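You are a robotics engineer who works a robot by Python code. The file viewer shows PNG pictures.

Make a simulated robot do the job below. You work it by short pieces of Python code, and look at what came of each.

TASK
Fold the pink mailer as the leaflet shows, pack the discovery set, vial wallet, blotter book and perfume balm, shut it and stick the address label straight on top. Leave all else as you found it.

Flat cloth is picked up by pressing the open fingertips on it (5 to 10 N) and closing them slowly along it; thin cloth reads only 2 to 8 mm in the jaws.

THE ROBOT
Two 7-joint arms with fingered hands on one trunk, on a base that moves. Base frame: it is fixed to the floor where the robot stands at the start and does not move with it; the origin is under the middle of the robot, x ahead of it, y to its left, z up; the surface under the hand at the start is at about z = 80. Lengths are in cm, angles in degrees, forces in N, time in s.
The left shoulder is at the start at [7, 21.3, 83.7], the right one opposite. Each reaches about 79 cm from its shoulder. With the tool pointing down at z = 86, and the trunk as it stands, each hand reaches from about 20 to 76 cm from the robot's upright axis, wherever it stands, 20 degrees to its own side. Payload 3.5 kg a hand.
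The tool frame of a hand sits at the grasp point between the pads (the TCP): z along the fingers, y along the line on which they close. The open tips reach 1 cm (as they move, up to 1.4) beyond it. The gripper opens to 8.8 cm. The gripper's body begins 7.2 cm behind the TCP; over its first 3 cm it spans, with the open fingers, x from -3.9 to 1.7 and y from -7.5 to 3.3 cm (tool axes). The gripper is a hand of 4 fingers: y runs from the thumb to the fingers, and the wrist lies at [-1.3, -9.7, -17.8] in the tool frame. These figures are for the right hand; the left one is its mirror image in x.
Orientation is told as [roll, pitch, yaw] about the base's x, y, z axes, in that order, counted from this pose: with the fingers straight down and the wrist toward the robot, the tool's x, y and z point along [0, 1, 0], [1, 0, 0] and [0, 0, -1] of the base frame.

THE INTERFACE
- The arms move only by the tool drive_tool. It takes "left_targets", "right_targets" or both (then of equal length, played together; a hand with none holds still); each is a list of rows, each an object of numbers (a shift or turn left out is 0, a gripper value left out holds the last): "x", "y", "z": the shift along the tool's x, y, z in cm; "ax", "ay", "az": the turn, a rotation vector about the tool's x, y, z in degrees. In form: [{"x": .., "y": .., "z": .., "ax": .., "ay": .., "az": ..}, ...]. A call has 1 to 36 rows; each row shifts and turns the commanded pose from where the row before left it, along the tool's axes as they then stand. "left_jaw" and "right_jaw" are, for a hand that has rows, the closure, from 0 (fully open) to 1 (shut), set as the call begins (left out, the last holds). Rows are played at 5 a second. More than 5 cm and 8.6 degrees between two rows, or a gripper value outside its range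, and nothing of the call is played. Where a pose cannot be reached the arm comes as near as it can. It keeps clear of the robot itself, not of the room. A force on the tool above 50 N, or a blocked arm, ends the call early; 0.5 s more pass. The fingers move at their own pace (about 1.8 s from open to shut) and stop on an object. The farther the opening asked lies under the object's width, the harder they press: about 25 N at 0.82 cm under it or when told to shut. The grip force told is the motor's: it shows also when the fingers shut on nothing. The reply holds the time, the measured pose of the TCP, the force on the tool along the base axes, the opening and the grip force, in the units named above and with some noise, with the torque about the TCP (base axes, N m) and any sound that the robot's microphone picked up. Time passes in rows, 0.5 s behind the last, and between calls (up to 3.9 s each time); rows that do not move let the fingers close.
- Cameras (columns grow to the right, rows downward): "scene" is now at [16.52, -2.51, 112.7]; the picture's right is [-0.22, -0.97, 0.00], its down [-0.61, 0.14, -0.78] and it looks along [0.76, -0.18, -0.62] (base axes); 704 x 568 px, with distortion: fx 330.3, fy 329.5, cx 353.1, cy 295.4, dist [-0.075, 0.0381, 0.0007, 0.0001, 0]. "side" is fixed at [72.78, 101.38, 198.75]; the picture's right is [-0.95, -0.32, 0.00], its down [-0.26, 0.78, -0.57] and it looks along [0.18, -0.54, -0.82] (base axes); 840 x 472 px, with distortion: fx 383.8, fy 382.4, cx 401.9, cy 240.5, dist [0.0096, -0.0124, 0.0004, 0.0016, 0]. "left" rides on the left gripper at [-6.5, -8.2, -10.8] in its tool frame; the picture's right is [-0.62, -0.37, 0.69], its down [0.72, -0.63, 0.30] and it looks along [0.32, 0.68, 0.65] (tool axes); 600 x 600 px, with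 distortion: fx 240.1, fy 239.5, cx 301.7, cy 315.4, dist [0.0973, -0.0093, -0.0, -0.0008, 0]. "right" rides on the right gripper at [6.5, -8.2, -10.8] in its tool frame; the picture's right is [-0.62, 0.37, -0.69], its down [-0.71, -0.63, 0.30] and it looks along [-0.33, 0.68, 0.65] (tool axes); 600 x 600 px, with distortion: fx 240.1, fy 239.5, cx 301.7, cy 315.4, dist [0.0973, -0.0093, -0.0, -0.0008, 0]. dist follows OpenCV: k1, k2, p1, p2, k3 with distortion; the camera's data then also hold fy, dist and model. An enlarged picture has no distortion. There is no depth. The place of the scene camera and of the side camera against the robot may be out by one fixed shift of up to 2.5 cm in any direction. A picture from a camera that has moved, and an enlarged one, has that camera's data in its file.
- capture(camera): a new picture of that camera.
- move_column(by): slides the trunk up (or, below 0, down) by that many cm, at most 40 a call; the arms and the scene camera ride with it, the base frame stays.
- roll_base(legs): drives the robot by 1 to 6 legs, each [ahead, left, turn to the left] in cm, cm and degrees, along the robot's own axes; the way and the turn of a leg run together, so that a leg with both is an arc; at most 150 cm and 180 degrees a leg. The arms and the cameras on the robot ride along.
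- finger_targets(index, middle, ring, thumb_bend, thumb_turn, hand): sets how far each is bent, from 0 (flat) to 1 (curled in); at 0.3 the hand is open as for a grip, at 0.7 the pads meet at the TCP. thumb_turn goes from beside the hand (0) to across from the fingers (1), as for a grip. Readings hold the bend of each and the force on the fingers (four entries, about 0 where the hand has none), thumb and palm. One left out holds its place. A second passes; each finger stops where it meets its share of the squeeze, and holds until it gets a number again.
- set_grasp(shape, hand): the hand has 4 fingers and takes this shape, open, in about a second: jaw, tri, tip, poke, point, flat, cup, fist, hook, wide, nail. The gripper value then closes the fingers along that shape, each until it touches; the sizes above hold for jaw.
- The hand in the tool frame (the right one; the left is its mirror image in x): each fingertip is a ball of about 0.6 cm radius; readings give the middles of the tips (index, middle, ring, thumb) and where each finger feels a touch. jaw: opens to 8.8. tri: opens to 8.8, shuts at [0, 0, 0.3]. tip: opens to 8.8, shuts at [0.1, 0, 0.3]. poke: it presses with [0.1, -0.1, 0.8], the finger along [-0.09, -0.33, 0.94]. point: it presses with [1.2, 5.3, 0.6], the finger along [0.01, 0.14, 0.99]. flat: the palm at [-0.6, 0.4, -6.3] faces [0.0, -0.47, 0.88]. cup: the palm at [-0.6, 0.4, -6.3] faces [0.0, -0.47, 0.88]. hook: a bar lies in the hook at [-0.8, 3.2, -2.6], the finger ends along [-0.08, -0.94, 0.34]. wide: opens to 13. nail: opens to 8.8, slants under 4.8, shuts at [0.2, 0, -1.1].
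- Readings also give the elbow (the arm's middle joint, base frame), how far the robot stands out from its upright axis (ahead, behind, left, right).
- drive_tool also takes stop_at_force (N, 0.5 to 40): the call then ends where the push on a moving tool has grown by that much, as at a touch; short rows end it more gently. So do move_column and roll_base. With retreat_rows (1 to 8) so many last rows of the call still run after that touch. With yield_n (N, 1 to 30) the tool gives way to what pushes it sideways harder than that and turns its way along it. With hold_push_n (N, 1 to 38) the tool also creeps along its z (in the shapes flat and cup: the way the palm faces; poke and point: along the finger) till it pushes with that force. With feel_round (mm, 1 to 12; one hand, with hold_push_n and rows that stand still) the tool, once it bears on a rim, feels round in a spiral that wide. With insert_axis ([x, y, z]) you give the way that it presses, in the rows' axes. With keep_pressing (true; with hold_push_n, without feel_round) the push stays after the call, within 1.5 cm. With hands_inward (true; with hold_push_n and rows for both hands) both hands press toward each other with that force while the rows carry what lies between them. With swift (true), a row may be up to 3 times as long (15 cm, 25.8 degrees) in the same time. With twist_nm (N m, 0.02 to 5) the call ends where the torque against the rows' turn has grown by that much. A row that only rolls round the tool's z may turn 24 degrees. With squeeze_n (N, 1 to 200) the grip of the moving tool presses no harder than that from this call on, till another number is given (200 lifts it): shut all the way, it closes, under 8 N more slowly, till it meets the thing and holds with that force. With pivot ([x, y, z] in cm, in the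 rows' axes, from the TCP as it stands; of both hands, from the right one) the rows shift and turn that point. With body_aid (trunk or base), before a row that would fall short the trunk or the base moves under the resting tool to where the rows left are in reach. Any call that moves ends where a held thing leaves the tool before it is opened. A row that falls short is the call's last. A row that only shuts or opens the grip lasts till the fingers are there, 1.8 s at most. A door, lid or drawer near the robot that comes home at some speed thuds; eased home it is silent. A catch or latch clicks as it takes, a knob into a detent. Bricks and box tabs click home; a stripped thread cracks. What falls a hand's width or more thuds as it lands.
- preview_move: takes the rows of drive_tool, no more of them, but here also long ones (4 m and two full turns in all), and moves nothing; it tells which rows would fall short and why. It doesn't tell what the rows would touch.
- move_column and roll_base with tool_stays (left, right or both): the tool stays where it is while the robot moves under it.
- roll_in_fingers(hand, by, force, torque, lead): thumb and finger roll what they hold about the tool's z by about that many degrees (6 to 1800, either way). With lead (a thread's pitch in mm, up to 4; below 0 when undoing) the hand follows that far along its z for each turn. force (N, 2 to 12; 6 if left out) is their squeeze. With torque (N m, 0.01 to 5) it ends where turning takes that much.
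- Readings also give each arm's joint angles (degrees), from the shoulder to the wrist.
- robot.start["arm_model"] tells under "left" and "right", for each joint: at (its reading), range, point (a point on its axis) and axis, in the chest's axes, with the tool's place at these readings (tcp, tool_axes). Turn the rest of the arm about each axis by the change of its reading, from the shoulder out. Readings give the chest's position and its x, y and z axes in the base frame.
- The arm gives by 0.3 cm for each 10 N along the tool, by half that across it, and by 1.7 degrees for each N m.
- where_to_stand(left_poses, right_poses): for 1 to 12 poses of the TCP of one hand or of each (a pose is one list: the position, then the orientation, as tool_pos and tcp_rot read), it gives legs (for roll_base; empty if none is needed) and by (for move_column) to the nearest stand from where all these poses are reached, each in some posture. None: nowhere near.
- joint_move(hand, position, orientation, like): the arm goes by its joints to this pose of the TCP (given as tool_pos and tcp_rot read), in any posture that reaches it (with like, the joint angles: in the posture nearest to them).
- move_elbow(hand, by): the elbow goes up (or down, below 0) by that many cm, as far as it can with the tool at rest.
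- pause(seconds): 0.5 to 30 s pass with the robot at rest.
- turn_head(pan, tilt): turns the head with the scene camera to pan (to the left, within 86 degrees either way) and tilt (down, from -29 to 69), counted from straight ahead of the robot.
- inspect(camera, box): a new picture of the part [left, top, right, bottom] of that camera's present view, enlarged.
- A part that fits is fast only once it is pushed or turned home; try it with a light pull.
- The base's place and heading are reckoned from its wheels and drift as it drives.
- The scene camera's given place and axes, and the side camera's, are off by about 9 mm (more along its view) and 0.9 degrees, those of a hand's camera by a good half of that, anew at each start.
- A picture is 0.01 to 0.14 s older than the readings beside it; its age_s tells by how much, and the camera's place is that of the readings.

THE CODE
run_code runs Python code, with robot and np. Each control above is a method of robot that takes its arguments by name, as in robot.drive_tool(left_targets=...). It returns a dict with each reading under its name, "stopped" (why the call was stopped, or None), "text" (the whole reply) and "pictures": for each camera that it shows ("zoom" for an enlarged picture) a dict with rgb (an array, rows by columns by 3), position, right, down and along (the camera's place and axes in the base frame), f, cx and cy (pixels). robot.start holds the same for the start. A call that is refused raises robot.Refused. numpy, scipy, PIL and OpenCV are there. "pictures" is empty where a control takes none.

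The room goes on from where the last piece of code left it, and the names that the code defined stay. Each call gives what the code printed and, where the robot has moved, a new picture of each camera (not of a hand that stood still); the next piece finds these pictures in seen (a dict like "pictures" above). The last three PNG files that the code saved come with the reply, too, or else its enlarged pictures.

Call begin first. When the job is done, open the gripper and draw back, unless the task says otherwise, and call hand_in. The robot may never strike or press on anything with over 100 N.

Request:
begin()

```text
The code runs in /workdir/runs/start0.
time: 0.0
left_tool_pos: [43.49, 48.1, 96.77]
left_tcp_rot: [-0.1, 0.0, 0.1]
left_ft_force: [0.6, -0.7, 0.0]
left_ft_torque: [0.02, 0.01, -0.01]
left_opening: 8.81
left_grasp_force: 0.1
left_shape: jaw
left_bend: [0.3, 0.3, 0.3, 0.3, 0.97]
left_finger forces: [0.1, 0.1, 0.0, 0.0, 0.0, 0.0]
left_fingertips: [[-0.52, 4.95, 0.23], [0.9, 4.97, 0.29], [2.3, 4.93, 0.02], [-0.02, -4.99, 0.14]]
left_joint angles: [169.2, 15.8, -53.9, 68.2, -58.4, -54.8, 3.6]
left_elbow: [13.75, 31.48, 110.45]
right_tool_pos: [48.83, -27.83, 101.62]
right_tcp_rot: [0.0, 0.1, 0.1]
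right_ft_force: [0.0, -0.4, 0.1]
right_ft_torque: [-0.01, 0.0, -0.01]
right_opening: 8.76
right_grasp_force: 0.1
right_shape: jaw
right_bend: [0.3, 0.3, 0.3, 0.3, 0.97]
right_finger forces: [0.0, 0.1, 0.0, 0.0, 0.0, 0.0]
right_fingertips: [[0.54, 4.89, 0.26], [-0.92, 4.98, 0.28], [-2.36, 5.07, -0.06], [-0.06, -4.99, 0.13]]
right_joint angles: [169.8, -5.6, -37.6, 72.9, -57.4, -53.6, 27.2]
right_elbow: [14.57, -20.24, 112.38]
trunk travel left (down, up): [-40.0, 44.0]
robot x, y, heading: [0.07, -0.09, -0.1]
stands out: [55.2, 26.5, 53.8, 37.0]
chest position: [0.16, 0.1, 83.7]
chest axes: [[1.0, 0.0, -0.0022], [0.0, 1.0, -0.0008], [0.0022, 0.0008, 1.0]]
head pan, tilt: [-13.0, 38.3]
at 0 s; pictures: scene, right, left, side
```

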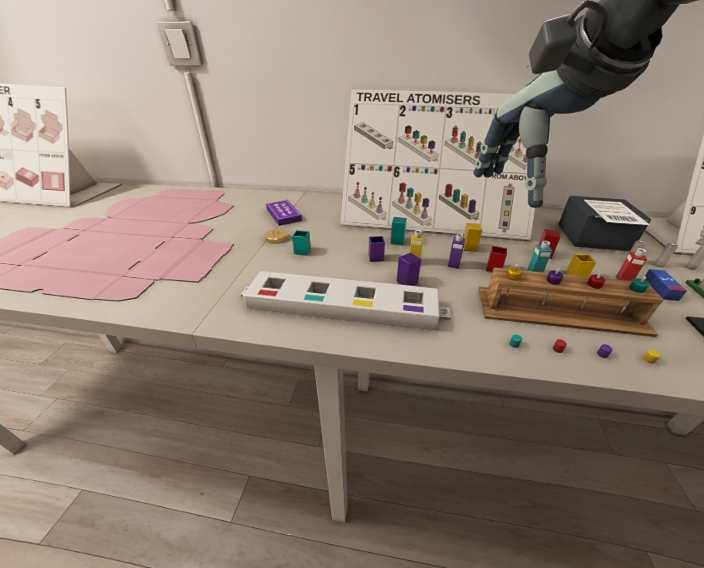

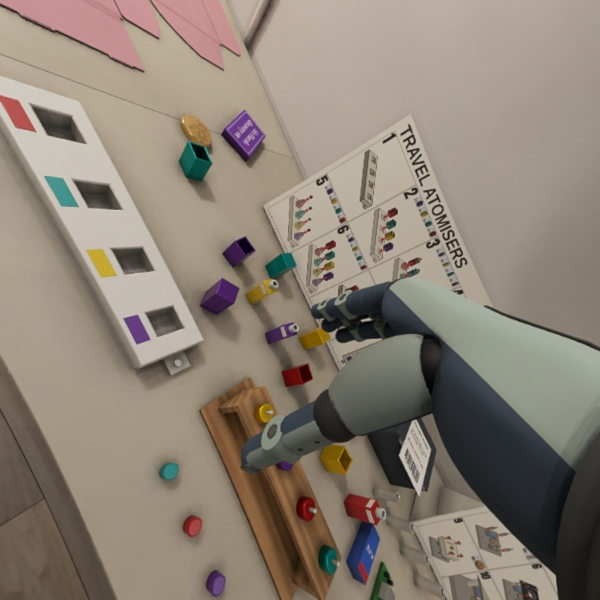

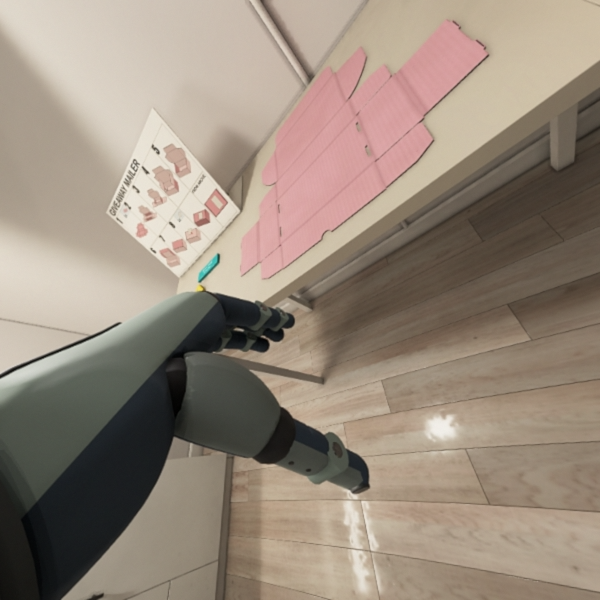

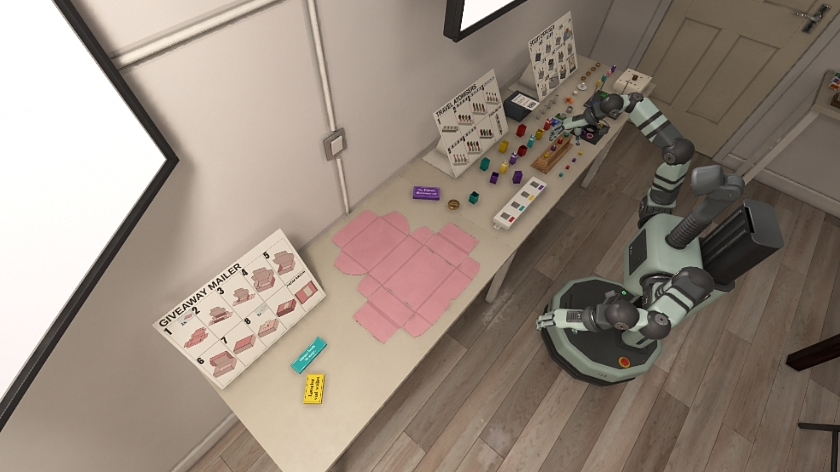

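```python
from PIL import Image
import cv2, time
def save(p,name): Image.fromarray(p['rgb']).save(name)
r=robot.inspect(camera='side',box=[140,220,340,400]); save(r['pictures']['zoom'],'a.png')
print({k:v for k,v in r['pictures']['zoom'].items() if k!='rgb'}, r['pictures']['zoom']['rgb'].shape)
r=robot.inspect(camera='side',box=[270,170,510,420]); save(r['pictures']['zoom'],'b.png')
print(robot.start.keys())
print(robot.start['arm_model'])
print({k:v for k,v in robot.start['pictures']['scene'].items() if k!='rgb'})
```

```text
{'position': array([ 72.78, 101.38, 198.75]), 'right': array([-0.9484, -0.3171,  0.    ]), 'down': array([-0.2608,  0.78  , -0.5689]), 'along': array([ 0.1804, -0.5395, -0.8224]), 'f': 1007.6, 'cx': 845.8, 'cy': 54.0, 'age_s': 0.106} (475, 840, 3)
dict_keys(['stopped', 'text', 'time', 'left_tool_pos', 'left_tcp_rot', 'left_ft_force', 'left_ft_torque', 'left_opening', 'left_grasp_force', 'left_shape', 'left_bend', 'left_finger forces', 'left_fingertips', 'left_joint angles', 'left_elbow', 'right_tool_pos', 'right_tcp_rot', 'right_ft_force', 'right_ft_torque', 'right_opening', 'right_grasp_force', 'right_shape', 'right_bend', 'right_finger forces', 'right_fingertips', 'right_joint angles', 'right_elbow', 'trunk travel left (down, up)', 'robot x, y, heading', 'stands out', 'chest position', 'chest axes', 'head pan, tilt', 'pictures', 'arm_model'])
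{'left': {'at': [169.19, 15.85, -53.93, 68.19, -58.42, -54.78, 3.56], 'range': [[-66.0, 170.0], [-23.0, 147.0], [-147.0, 147.0], [2.0, 144.0], [-84.0, 84.0], [-115.0, 115.0], [-172.0, 172.0]], 'point': [[6.82, 14.48, 0.04], [6.82, 21.22, 0.05], [8.4, 23.64, 8.42], [13.64, 31.51, 27.01], [26.07, 49.65, 30.98], [33.29, 49.28, 31.22], [36.61, 49.28, 26.83]], 'axis': [[0.0, -1.0, -0.0008], [-0.9827, -0.0001, 0.1854], [-0.1784, -0.2723, -0.9455], [-0.8241, 0.5665, -0.0077], [-0.0341, -0.0361, 0.9988], [-0.0502, -0.998, -0.0378], [-0.6035, 0.0001, 0.7973]], 'slides': [False, False, False, False, False, False, False], 'tcp': [43.01, 48.02, 13.45], 'tool_axes': [[0.0006, 1.0, 0.0003], [1.0, -0.0006, 0.0021], [0.0021, 0.0003, -1.0]]}, 'right': {'at': [169.8, -5.57, -37.65, 72.94, -57.44, -53.57, 27.15], 'range': [[-66.0, 170.0], [-23.0, 147.0], [-147.0, 147.0], [2.0, 144.0], [-84.0, 84.0], [-115.0, 115.0], [-172.0, 172.0]], 'point': [[6.82, -14.6, 0.02], [6.82, -21.35, 0.01], [8.36, -20.5, 8.69], [14.24, -20.27, 28.7], [31.92, -31.74, 36.14], [38.64, -29.09, 35.85], [41.97, -29.09, 31.47]], 'axis': [[0.0, -1.0, -0.0008], [0.9846, 0.0001, -0.175], [0.1742, 0.0963, 0.98], [0.5879, 0.7882, -0.1819], [0.0653, -0.2704, -0.9605], [0.3632, -0.8901, 0.2752], [0.6044, 0.0003, -0.7967]], 'slides': [False, False, False, False, False, False, False], 'tcp': [48.39, -27.82, 18.1], 'tool_axes': [[0.0005, 1.0, 0.0007], [1.0, -0.0005, 0.0033], [0.0033, 0.0007, -1.0]]}}
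{'position': array([ 16.52,  -2.51, 112.7 ]), 'right': array([-0.2247, -0.9744,  0.0012]), 'down': array([-0.606 ,  0.1387, -0.7832]), 'along': array([ 0.763 , -0.1767, -0.6217]), 'f': 330.3, 'cx': 353.1, 'cy': 295.4, 'fy': 329.5, 'dist': array([-0.075 ,  0.0381,  0.0007,  0.0001,  0.    ]), 'model': 'radial', 'age_s': 0.104}
at 0 s; pictures: a.png, b.png
```

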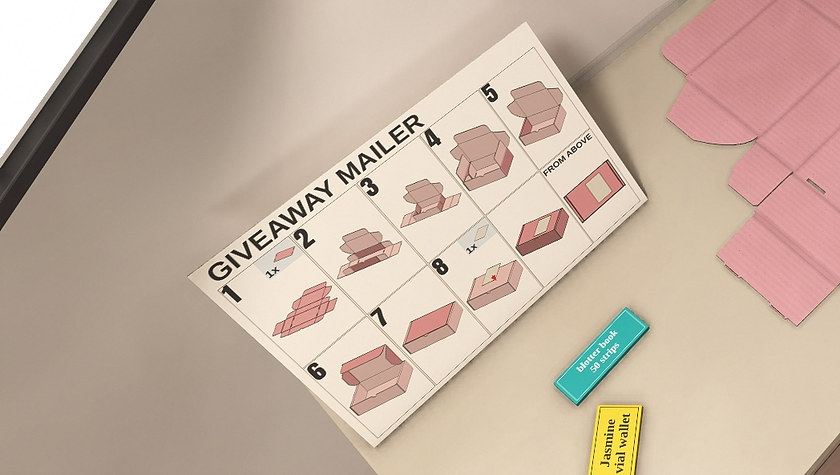

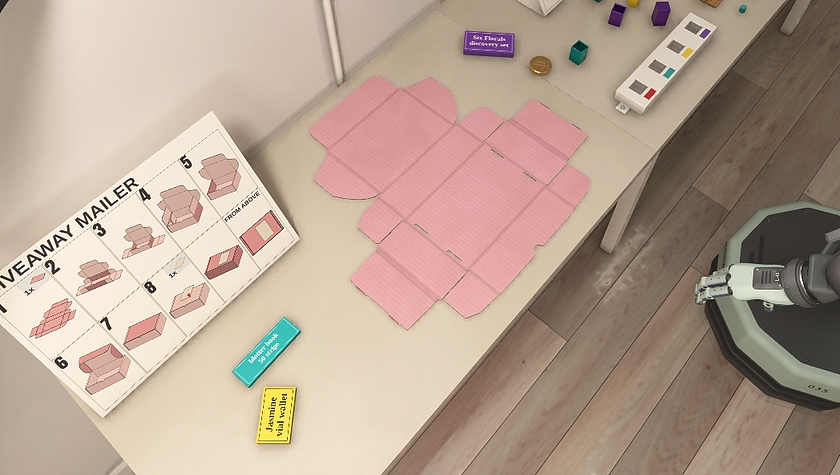

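```python
def ray(p,u,v):
    fx=p['f']; fy=p.get('fy',fx)
    if 'dist' in p and p['dist'] is not None:
        K=np.array([[fx,0,p['cx']],[0,fy,p['cy']],[0,0,1]])
        xy=cv2.undistortPointsIter(np.array([[[u,v]]],float),K,np.array(p['dist'],float),None,None,(3,50,1e-9))[0,0]
    else: xy=[(u-p['cx'])/fx,(v-p['cy'])/fy]
    d=np.array(p['right'])*xy[0]+np.array(p['down'])*xy[1]+np.array(p['along'])
    return np.array(p['position']),d/np.linalg.norm(d)
def hit(p,u,v,z=80):
    o,d=ray(p,u,v); return o+d*(z-o[2])/d[2]
def proj(p,P):
    P=np.atleast_2d(np.array(P,float))-np.array(p['position'])
    c=np.stack([P@p['right'],P@p['down'],P@p['along']],1)
    fx=p['f']; fy=p.get('fy',fx)
    K=np.array([[fx,0,p['cx']],[0,fy,p['cy']],[0,0,1]])
    d=np.array(p['dist'],float) if 'dist' in p else np.zeros(5)
    return cv2.projectPoints(c,np.zeros(3),np.zeros(3),K,d)[0][:,0]
def tri(*obs):
    A=np.zeros((3,3));b=np.zeros(3);R=[]
    for p,u,v in obs:
        o,d=ray(p,u,v);M=np.eye(3)-np.outer(d,d);A+=M;b+=M@o;R.append((o,M))
    X=np.linalg.solve(A,b)
    return X,[float(np.linalg.norm(M@(X-o))) for o,M in R]
np.set_printoptions(precision=2,suppress=True,linewidth=150)
S=robot.start['pictures']
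sc=S['scene'];sd=S['side']
for n,uv in dict(edge1=(0,315),edge2=(200,347),edge3=(700,412),back1=(120,184),back2=(340,194),balm=(276,237),disc=(284,212),label=(610,210)).items(): print(n,hit(sc,*uv))
for n,uv in dict(edge1=(335,465),edge2=(510,255),balm=(454,204),disc=(426,193),blot=(309,355),wallet=(314,389),mail=(420,280),back=(350,213)).items(): print(n,hit(sd,*uv))
print(tri((sc,276,237),(sd,454,204)))
r=robot.inspect(camera='scene',box=[540,170,680,280]); save(r['pictures']['zoom'],'a.png')
r=robot.inspect(camera='side',box=[480,40,660,180]); save(r['pictures']['zoom'],'b.png')
```

```text
edge1 [64.07 41.91 80.  ]
edge2 [50.35 10.82 80.  ]
edge3 [ 27.28 -45.22  80.  ]
back1 [123.5   43.15  80.  ]
back2 [ 99.37 -18.11  80.  ]
balm [79.18 -0.65 80.  ]
disc [91.3  -3.02 80.  ]
label [ 75.93 -82.16  80.  ]
edge1 [92.63 98.59 80.  ]
edge2 [59.27 17.08 80.  ]
balm [84.63 -0.18 80.  ]
disc [96.99 -2.29 80.  ]
blot [112.5   73.94  80.  ]
wallet [106.54  82.67  80.  ]
mail [87.44 37.51 80.  ]
back [122.54  17.39  80.  ]
(array([84.52, -1.04, 77.85]), [0.7894632245890362, 0.7894632245890328])
at 0 s; pictures: a.png, b.png
```

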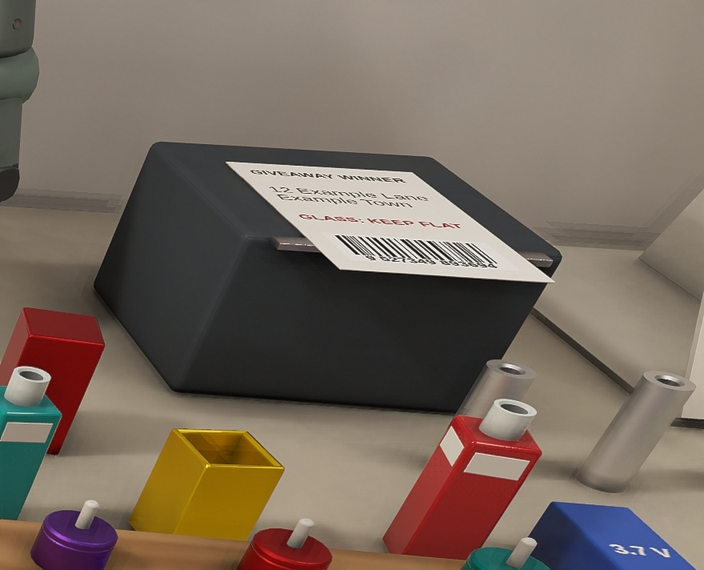

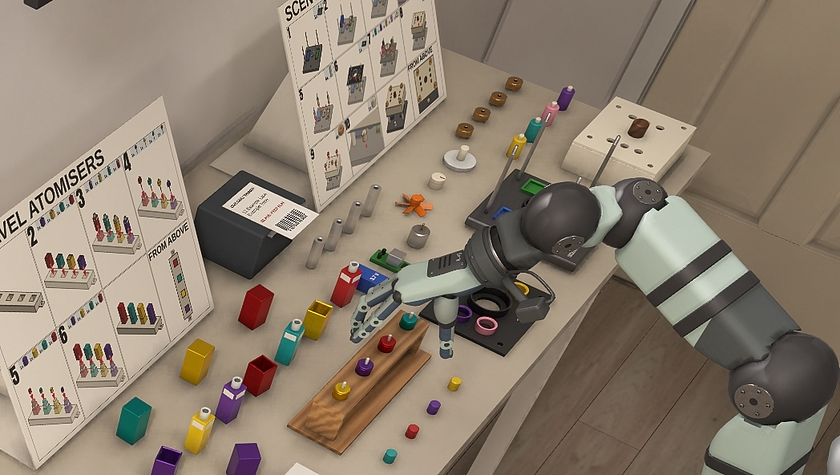

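```python
r=robot.roll_base(legs=[[0,0,-23],[0,66,0]]); print(r['text'])
r=robot.turn_head(pan=0,tilt=35); print(r['head pan, tilt'])
```

```text
time: 5.2
left_tool_pos: [84.01, 88.41, 96.76]
left_tcp_rot: [-0.3, 0.1, -22.5]
left_ft_force: [-0.1, -0.4, 0.0]
left_ft_torque: [0.01, 0.04, 0.01]
left_opening: 8.81
left_grasp_force: 0.0
left_shape: jaw
left_bend: [0.3, 0.3, 0.3, 0.3, 0.97]
left_finger forces: [0.1, 0.0, 0.1, 0.1, 0.0, 0.1]
left_fingertips: [[-0.52, 4.95, 0.23], [0.9, 4.97, 0.29], [2.3, 4.93, 0.02], [-0.02, -4.99, 0.14]]
left_joint angles: [169.2, 15.9, -53.9, 68.1, -58.4, -54.9, 3.6]
left_elbow: [50.19, 84.2, 110.47]
right_tool_pos: [60.09, 16.31, 101.61]
right_tcp_rot: [-0.1, 0.0, -22.5]
right_ft_force: [0.1, 0.7, 0.6]
right_ft_torque: [-0.02, -0.01, 0.03]
right_opening: 8.76
right_grasp_force: 0.1
right_shape: jaw
right_bend: [0.3, 0.3, 0.3, 0.3, 0.97]
right_finger forces: [0.1, 0.0, 0.1, 0.1, 0.1, 0.0]
right_fingertips: [[0.54, 4.89, 0.26], [-0.92, 4.98, 0.28], [-2.36, 5.07, -0.06], [-0.06, -4.99, 0.13]]
right_joint angles: [169.8, -5.5, -37.6, 72.8, -57.4, -53.7, 27.2]
right_elbow: [30.95, 36.26, 112.41]
trunk travel left (down, up): [-40.0, 44.0]
robot x, y, heading: [25.6, 60.32, -22.5]
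stands out: [55.2, 26.5, 53.9, 36.9]
chest position: [25.75, 60.56, 83.67]
chest axes: [[0.9241, -0.3822, -0.0022], [0.3822, 0.9241, -0.0012], [0.0025, 0.0003, 1.0]]
head pan, tilt: [-13.0, 38.3]
[-0.1, 35.1]
at 6 s; pictures: scene, right, left, side
```

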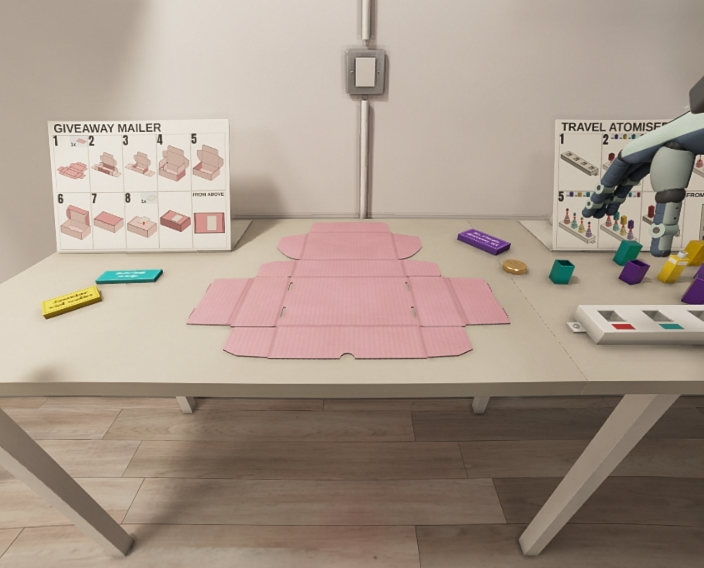

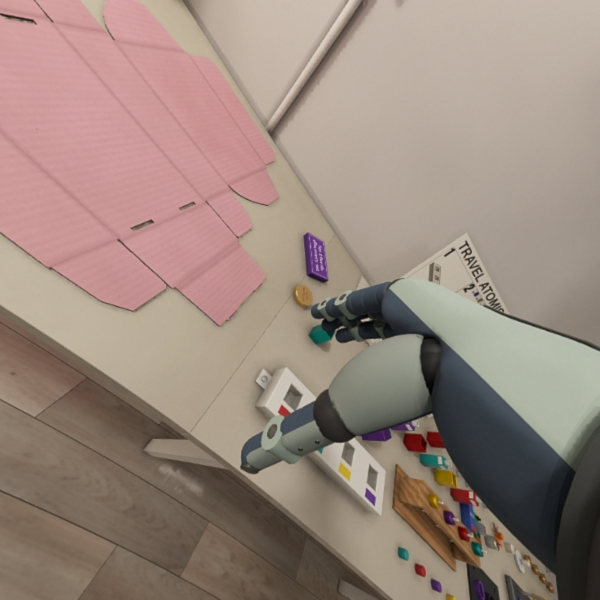

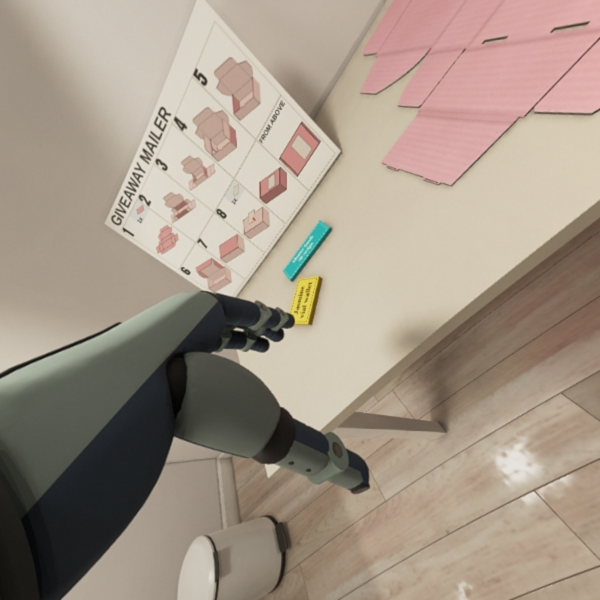

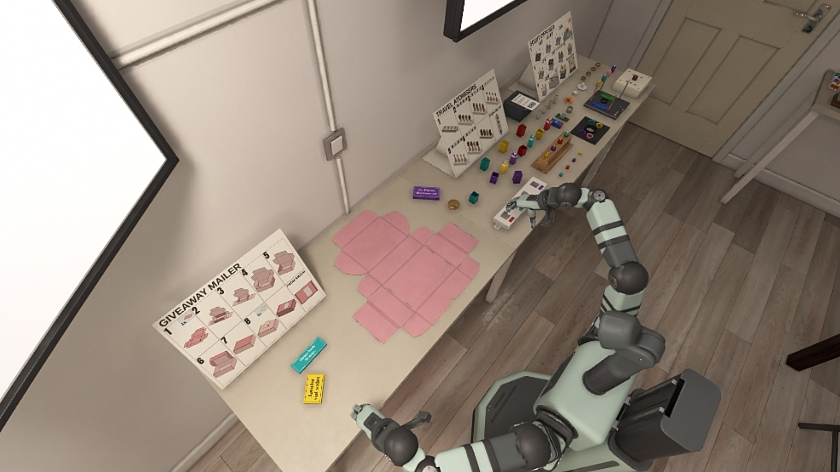

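```python
r=robot.inspect(camera='scene',box=[45,125,160,195]); save(r['pictures']['zoom'],'a.png')
r=robot.inspect(camera='scene',box=[120,125,235,195]); save(r['pictures']['zoom'],'b.png')
r=robot.inspect(camera='scene',box=[50,180,235,255]); save(r['pictures']['zoom'],'c.png')
```

```text
at 6 s; pictures: a.png, b.png, c.png
```

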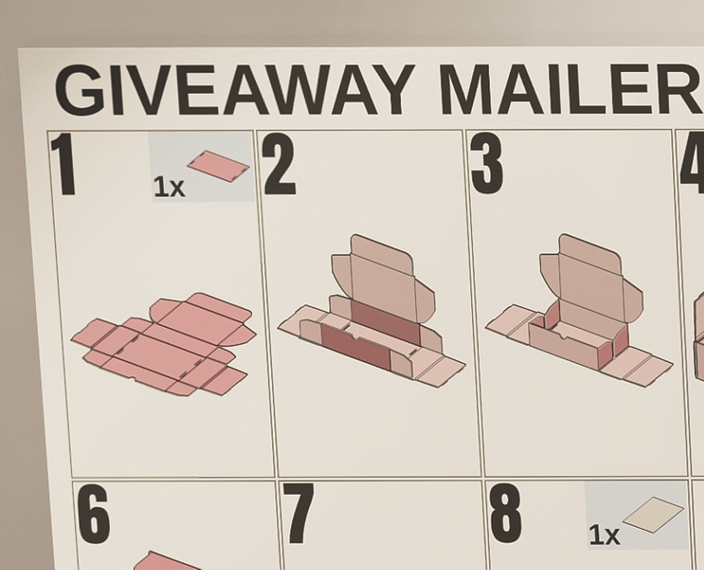

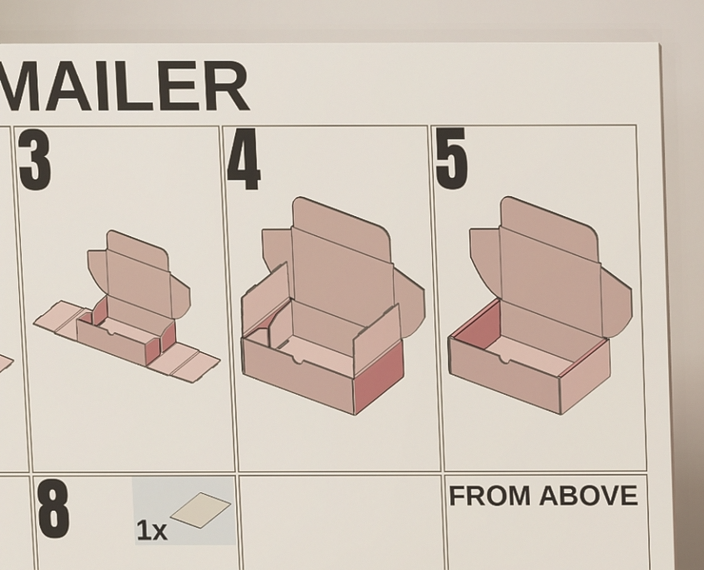

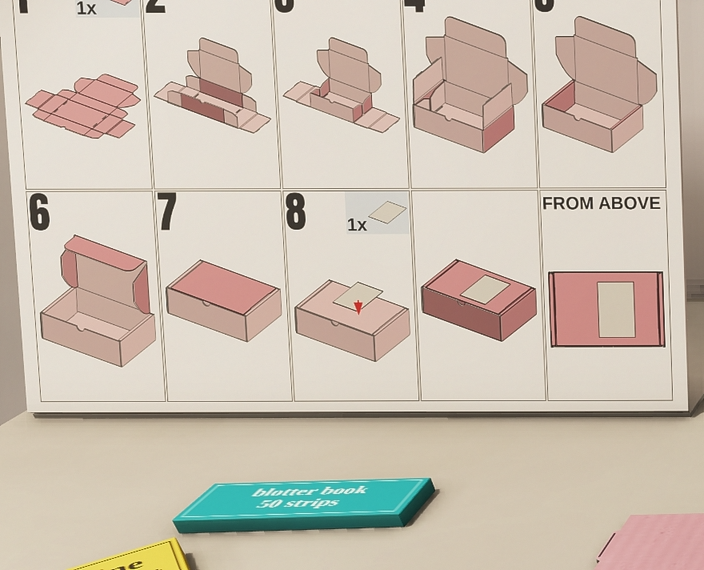

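```python
r=robot.inspect(camera='scene',box=[180,210,360,370]); zl=r['pictures']['zoom']; save(zl,'a.png')
r=robot.inspect(camera='scene',box=[340,210,520,370]); zr=r['pictures']['zoom']; save(zr,'b.png')
r=robot.inspect(camera='scene',box=[150,195,235,245]); save(r['pictures']['zoom'],'c.png')
sc1=seen['scene']
print({k:v for k,v in zl.items() if k!='rgb'})
```

```text
{'position': array([ 41.38,  54.  , 113.36]), 'right': array([-0.38, -0.92,  0.  ]), 'down': array([-0.53,  0.22, -0.82]), 'along': array([ 0.75, -0.31, -0.58]), 'f': 1147.8, 'cx': 647.6, 'cy': 304.5, 'age_s': 0.095}
at 6 s; pictures: a.png, b.png, c.png
```

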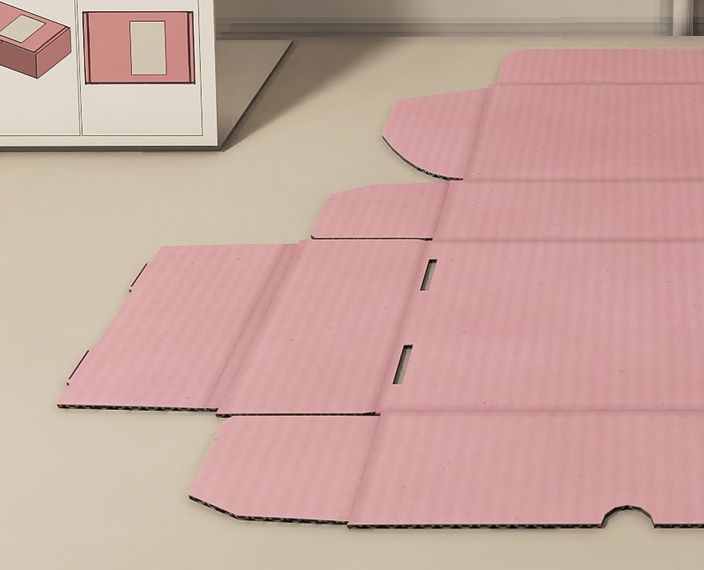

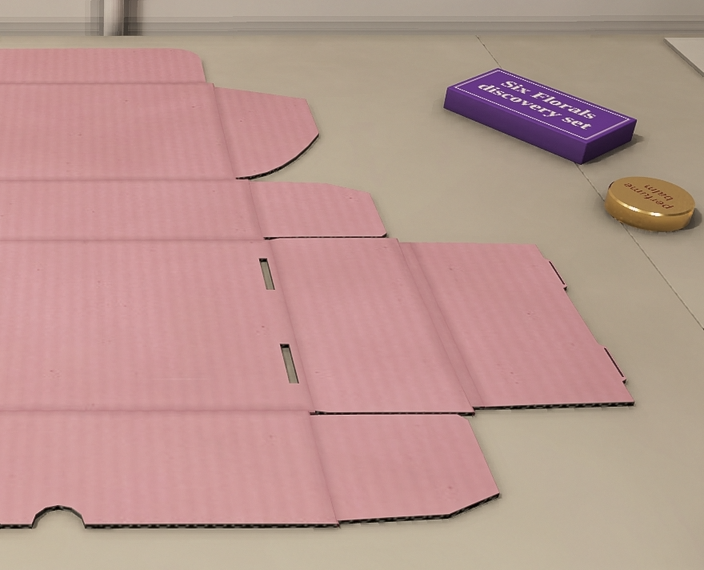

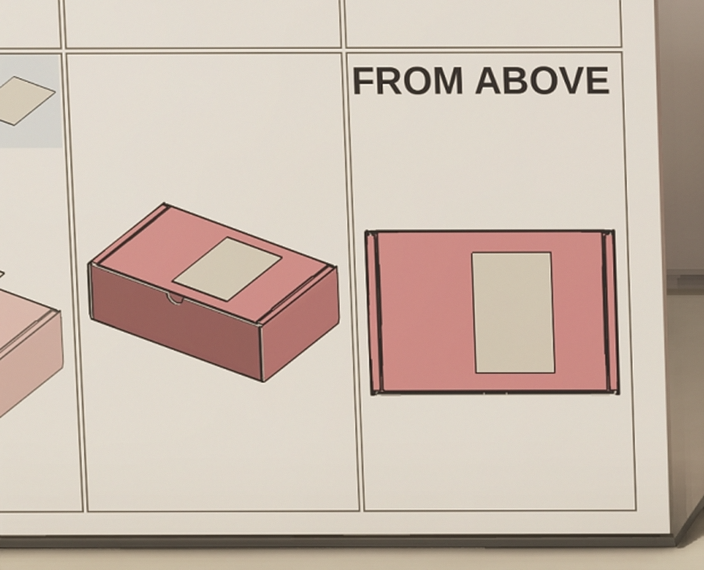

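```python
from scipy.spatial.transform import Rotation as Rot, Slerp
R0=np.array([[0,1,0],[1,0,0],[0,0,-1.]]).T
WH=-22.5; WO=np.array([25.6,60.32,0])
RW=Rot.from_euler('z',WH,degrees=True).as_matrix()
def toW(p): return (np.array(p,float)-WO)@RW
def toB(p): return np.array(p,float)@RW.T+WO
def E(roll=0,pitch=0,yaw=0): return Rot.from_euler('xyz',[roll,pitch,yaw],degrees=True).as_matrix()@R0
def eul(R): return Rot.from_matrix(R@R0.T).as_euler('xyz',degrees=True)
last=r if 'left_tool_pos' in r else None
last=robot.pause(seconds=0.5)
def meas(h,r=None):
    r=r or last
    return toW(r[h+'_tool_pos']), RW.T@E(*r[h+'_tcp_rot'])
cmd={h:meas(h) for h in('left','right')}
def tips(h,r=None):
    r=r or last; p,R=meas(h,r); return p+np.array(r[h+'_fingertips'])@R.T
def force(h,r=None):
    r=r or last; return np.array(r[h+'_ft_force'])@RW
def show(hs=('left','right')):
    if isinstance(hs,str): hs=[hs]
    for h in hs:
        p,R=meas(h); print(h,'p',p,'rpy',eul(R).round(1),'F',force(h).round(1),'open',last[h+'_opening'],'ff',last[h+'_finger forces'])
def upd(r):
    global last
    last=r
    if r.get('stopped'): print('STOPPED:',r['stopped'])
    for l in r['text'].split('\n'):
        if any(w in l.lower() for w in('sound','click','thud','heard','short')): print('>>',l)
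    return r
def hitW(p,u,v,z): return toW(hit(p,u,v,z))
def projW(p,P): return proj(p,toB(P))
def triW(*o):
    X,e=tri(*o); return toW(X),np.round(e,2)
print(triW((zl,58,405),(sd,384,343)), triW((zr,634,402),(sd,477,241)))
print(triW((zl,58,405),(seen['left'],452,184)),triW((zr,634,402),(seen['right'],219,325)))
for z in(77,78,79,80):
    print(z,hitW(zl,58,405,z),hitW(zr,634,402,z),hitW(seen['left'],452,184,z),hitW(seen['right'],219,325,z))
print(last['text'])
```

```text
(array([59.84, 27.84, 78.  ]), array([0.92, 0.92])) (array([ 61.5 , -27.58,  75.8 ]), array([0.34, 0.34]))
(array([60.09, 28.52, 77.91]), array([0.77, 0.77])) (array([ 61.09, -26.92,  76.85]), array([0.63, 0.63]))
77 [60.   28.96 77.  ] [ 60.27 -27.1   77.  ] [61.88 27.72 77.  ] [ 61.53 -26.49  77.  ]
78 [58.82 28.17 78.  ] [ 59.08 -26.35  78.  ] [61.01 28.18 78.  ] [ 60.94 -26.34  78.  ]
79 [57.64 27.37 79.  ] [ 57.89 -25.6   79.  ] [60.14 28.64 79.  ] [ 60.35 -26.18  79.  ]
80 [56.46 26.58 80.  ] [ 56.7  -24.85  80.  ] [59.27 29.1  80.  ] [ 59.76 -26.02  80.  ]
time: 6.9
left_tool_pos: [84.0, 88.36, 96.79]
left_tcp_rot: [-0.2, 0.1, -22.5]
left_ft_force: [-0.1, 0.5, 0.6]
left_mean force: [-0.1, -0.37, 0.14]
left_ft_torque: [-0.01, -0.05, 0.02]
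left_opening: 8.81
left_grasp_force: 0.1
left_shape: jaw
left_bend: [0.3, 0.3, 0.3, 0.3, 0.97]
left_finger forces: [0.1, 0.0, 0.1, 0.0, 0.0, 0.0]
left_fingertips: [[-0.52, 4.95, 0.23], [0.9, 4.97, 0.29], [2.3, 4.93, 0.02], [-0.02, -4.99, 0.14]]
left_joint angles: [169.2, 15.9, -53.9, 68.1, -58.4, -54.9, 3.6]
left_elbow: [50.19, 84.2, 110.47]
right_tool_pos: [60.07, 16.27, 101.6]
right_tcp_rot: [-0.1, 0.0, -22.5]
right_ft_force: [0.6, 0.5, -0.7]
right_mean force: [0.31, -0.04, -0.06]
right_ft_torque: [0.01, -0.02, 0.02]
right_opening: 8.76
right_grasp_force: 0.1
right_shape: jaw
right_bend: [0.3, 0.3, 0.3, 0.3, 0.97]
right_finger forces: [0.0, 0.1, 0.0, 0.0, 0.0, 0.0]
right_fingertips: [[0.54, 4.89, 0.26], [-0.92, 4.98, 0.28], [-2.36, 5.07, -0.06], [-0.06, -4.99, 0.13]]
right_joint angles: [169.8, -5.5, -37.6, 72.8, -57.4, -53.7, 27.2]
right_elbow: [30.95, 36.26, 112.41]
trunk travel left (down, up): [-40.0, 44.0]
robot x, y, heading: [25.61, 60.33, -22.5]
stands out: [55.2, 26.5, 53.8, 37.0]
chest position: [25.74, 60.54, 83.67]
chest axes: [[0.924, -0.3823, -0.0022], [0.3823, 0.924, -0.0008], [0.0023, -0.0001, 1.0]]
head pan, tilt: [0.0, 35.1]
at 7 s; pictures: scene, side
```

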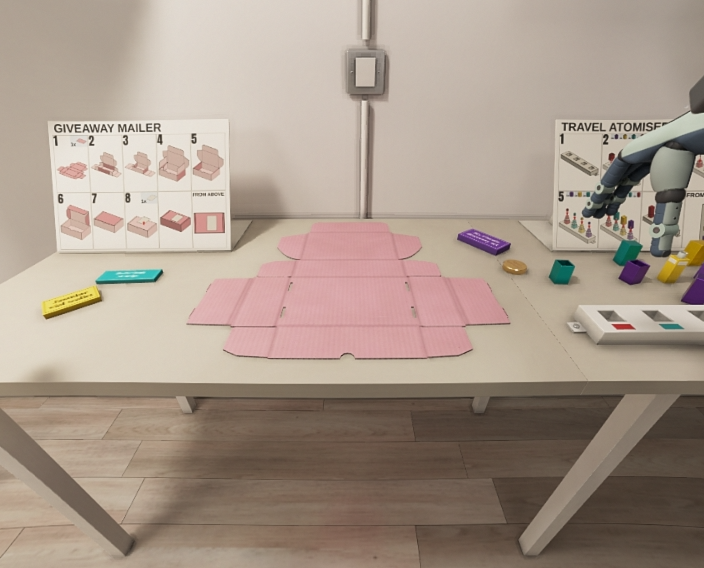

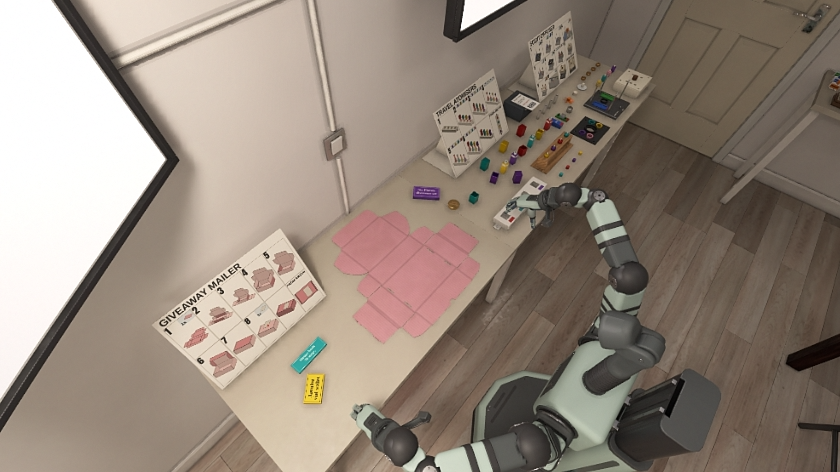

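```python
def sync(hs=('left','right')):
    if isinstance(hs,str): hs=[hs]
    for h in hs: cmd[h]=meas(h)
def interp(a,b,n):
    (p0,Ra),(p1,Rb)=a,b
    rv=Rot.from_matrix(Ra.T@Rb).as_rotvec()
    return [(p0+(p1-p0)*k/n,Ra@Rot.from_rotvec(rv*k/n).as_matrix()) for k in range(1,n+1)]
def nsteps(a,b,step,astep):
    return max(1,int(np.ceil(max(np.linalg.norm(b[0]-a[0])/step,np.degrees(Rot.from_matrix(a[1].T@b[1]).magnitude())/astep)-1e-6)))
def rows_of(start,poses):
    out=[];p,R=start
    for q,Q in poses:
        d=R.T@(q-p); a=np.degrees(Rot.from_matrix(R.T@Q).as_rotvec())
        out.append(dict(x=float(d[0]),y=float(d[1]),z=float(d[2]),ax=float(a[0]),ay=float(a[1]),az=float(a[2]))); p,R=q,Q
    return out
def norm_wp(h,wps):
    out=[];cur=cmd[h]
    for w in wps:
        if isinstance(w,tuple) and len(w)==2: p,R=w
        else: p,R=w,None
        p=cur[0] if p is None else np.array(p,float); R=cur[1] if R is None else R
        cur=(p,R); out.append(cur)
    return out
def plan(wl,step,astep):
    W={h:norm_wp(h,w) for h,w in wl.items()}
    m=max(len(w) for w in W.values())
    for h in W: W[h]+= [W[h][-1]]*(m-len(W[h]))
    P={h:[] for h in W};cur={h:cmd[h] for h in W}
    for i in range(m):
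        n=max(nsteps(cur[h],W[h][i],step,astep) for h in W)
        for h in W: P[h]+=interp(cur[h],W[h][i],n); cur[h]=W[h][i]
    return P
def go(left=None,right=None,step=3,astep=7,hold=0,**kw):
    wl={h:w for h,w in(('left',left),('right',right)) if w is not None}
    P=plan(wl,step,astep)
    for h in P: P[h]+=[P[h][-1]]*hold
    n=len(next(iter(P.values())))
    for i in range(0,n,36):
        a={h+'_targets':rows_of(cmd[h],P[h][i:i+36]) for h in P}
        r=upd(robot.drive_tool(**a,**kw))
        for h in P: cmd[h]=P[h][i:i+36][-1]
        if r['stopped'] or 'hold_push_n' in kw or 'yield_n' in kw:
            sync(list(P))
        if r['stopped']: break
    for h in P:
        e=meas(h)[0]-cmd[h][0]; ea=np.degrees(Rot.from_matrix(meas(h)[1].T@cmd[h][1]).magnitude())
        if np.linalg.norm(e)>0.4 or ea>2: print('  off',h,e,round(ea,1))
    return r
def prev(h,wps):
    W=norm_wp(h,wps)
    r=robot.preview_move(**{h+'_targets':rows_of(cmd[h],W)}); print(r['text']); return r
upd(robot.move_column(by=22)); upd(robot.roll_base(legs=[[16,0,0]])); upd(robot.turn_head(pan=0,tilt=55)); sync(); show()
print(last['text'])
```

```text
left p [ 59.21  48.57 118.8 ] rpy [-0.   0.1  0.1] F [-0.1 -0.   0.7] open 8.81 ff [0.1, 0.0, 0.0, 0.0, 0.0, 0.1]
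right p [ 64.75 -27.49 123.53] rpy [-0.1  0.   0.1] F [ 1.1 -0.1  0.5] open 8.76 ff [0.0, 0.1, 0.0, 0.0, 0.1, 0.0]
time: 13.5
left_tool_pos: [98.89, 82.53, 118.8]
left_tcp_rot: [0.0, 0.1, -22.4]
left_ft_force: [-0.1, 0.0, 0.7]
left_ft_torque: [-0.01, 0.01, -0.01]
left_opening: 8.81
left_grasp_force: 0.0
left_shape: jaw
left_bend: [0.3, 0.3, 0.3, 0.3, 0.97]
left_finger forces: [0.1, 0.0, 0.0, 0.0, 0.0, 0.1]
left_fingertips: [[-0.52, 4.95, 0.23], [0.9, 4.97, 0.29], [2.3, 4.93, 0.02], [-0.02, -4.99, 0.14]]
left_joint angles: [169.2, 16.2, -53.8, 67.5, -58.8, -55.3, 4.1]
left_elbow: [65.32, 78.44, 132.24]
right_tool_pos: [74.9, 10.14, 123.53]
right_tcp_rot: [-0.1, 0.0, -22.4]
right_ft_force: [1.0, -0.5, 0.5]
right_ft_torque: [0.03, 0.0, 0.0]
right_opening: 8.76
right_grasp_force: 0.1
right_shape: jaw
right_bend: [0.3, 0.3, 0.3, 0.3, 0.97]
right_finger forces: [0.0, 0.1, 0.0, 0.0, 0.1, 0.0]
right_fingertips: [[0.54, 4.89, 0.26], [-0.92, 4.98, 0.28], [-2.36, 5.07, -0.06], [-0.06, -4.99, 0.13]]
right_joint angles: [169.7, -5.3, -37.6, 72.3, -57.8, -54.0, 27.6]
right_elbow: [45.97, 30.22, 134.12]
trunk travel left (down, up): [-61.8, 22.2]
robot x, y, heading: [40.33, 54.17, -22.5]
stands out: [55.2, 26.5, 53.9, 37.1]
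chest position: [40.6, 54.45, 105.49]
chest axes: [[0.9245, -0.3811, -0.0021], [0.3811, 0.9245, -0.0008], [0.0023, -0.0001, 1.0]]
head pan, tilt: [0.0, 54.9]
at 13 s; pictures: scene, right, left, side
```

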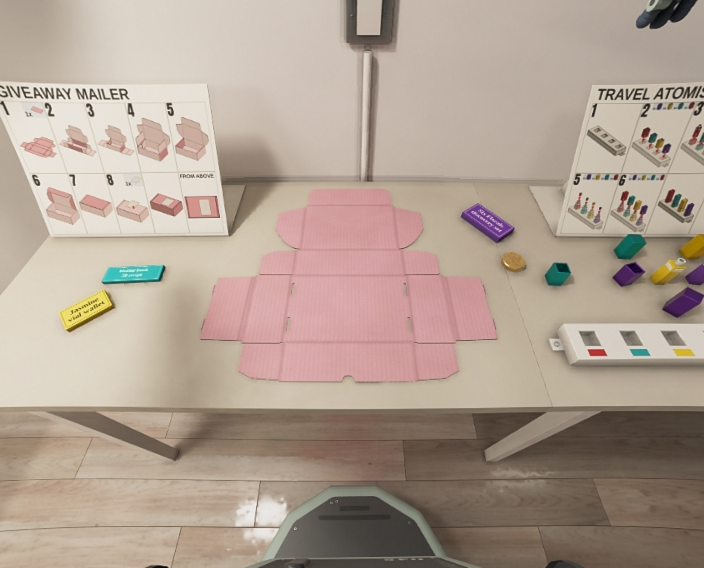

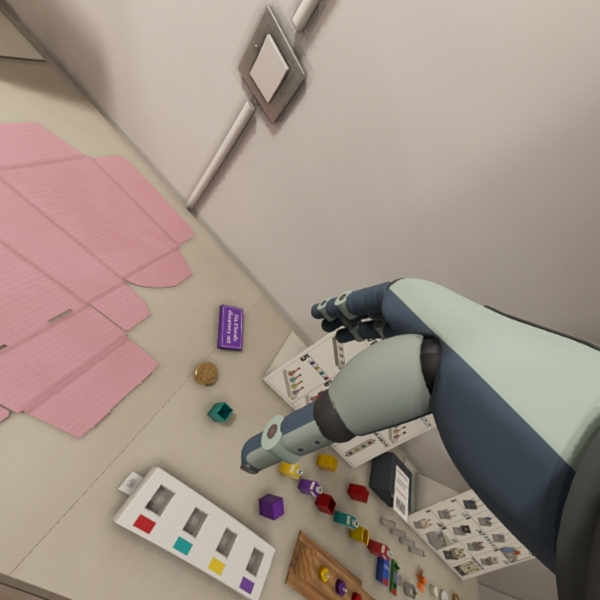

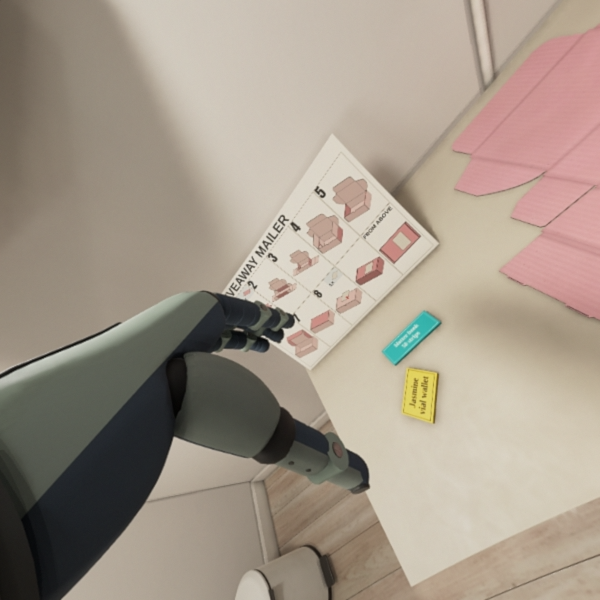

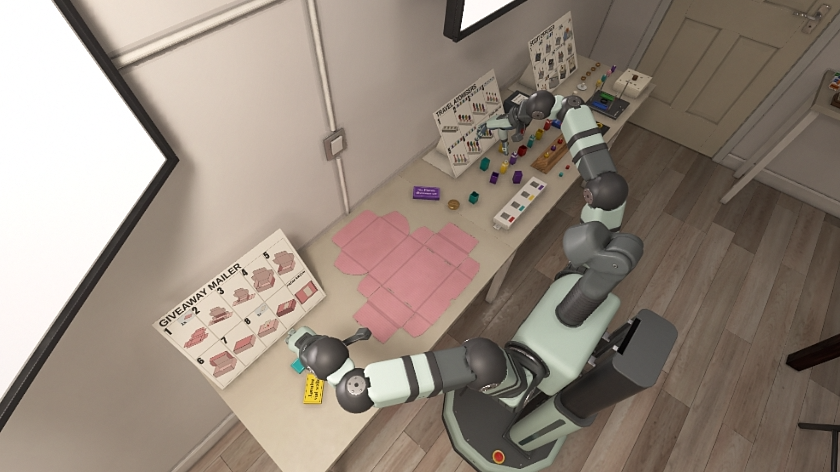

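```python
sc2=seen['scene']
r=robot.inspect(camera='scene',box=[190,175,360,390]); zl2=r['pictures']['zoom']
r=robot.inspect(camera='scene',box=[340,175,510,390]); zr2=r['pictures']['zoom']
r=robot.inspect(camera='scene',box=[190,175,510,390]); z2=r['pictures']['zoom']; save(z2,'a.png')
upd(robot.set_grasp(shape='poke',hand='left'));upd(robot.set_grasp(shape='poke',hand='right'))
go(left=[([54,26,95],E()),([54,26,84],E())],right=[([56,-22,98],E()),([50,-20,86],E())])
show(); print(last['left_fingertips'],last['right_fingertips'],last['left_joint angles'],last['right_joint angles'],last['chest position'])
```

```text
>> right hand out of reach, approached as far as the arm can: row 4 (row 4: the arm would meet the robot's body; short by 1.3 cm and 0.0 degrees)
  off left [ 3.41 14.98 27.13] 0.1
  off right [12.18 -6.02 30.11] 0.2
left p [ 57.41  40.98 111.13] rpy [-0.   0.1  0.1] F [-0.2  0.6 -0.1] open 0.0 ff [0.1, 0.0, 0.1, 0.0, 0.0, 0.1]
right p [ 62.18 -26.02 116.11] rpy [-0.1  0.1 -0.1] F [ 0.3  0.3 -0.2] open 0.02 ff [0.0, 0.0, 0.1, 0.1, 0.1, 0.0]
[[-0.12, -0.05, 0.23], [0.84, -0.23, -3.97], [2.08, -0.66, -4.58], [-0.5, -0.29, -3.41]] [[0.19, 0.12, 0.3], [-0.78, -0.32, -3.97], [-2.1, -0.57, -4.58], [0.52, -0.13, -3.4]] [166.0, -5.0, -63.8, 102.3, -59.8, -33.4, -7.2] [169.9, -20.0, -48.4, 97.2, -60.8, -36.5, 18.1] [40.58, 54.42, 105.51]
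at 19 s; pictures: scene, right, left, side, a.png
```

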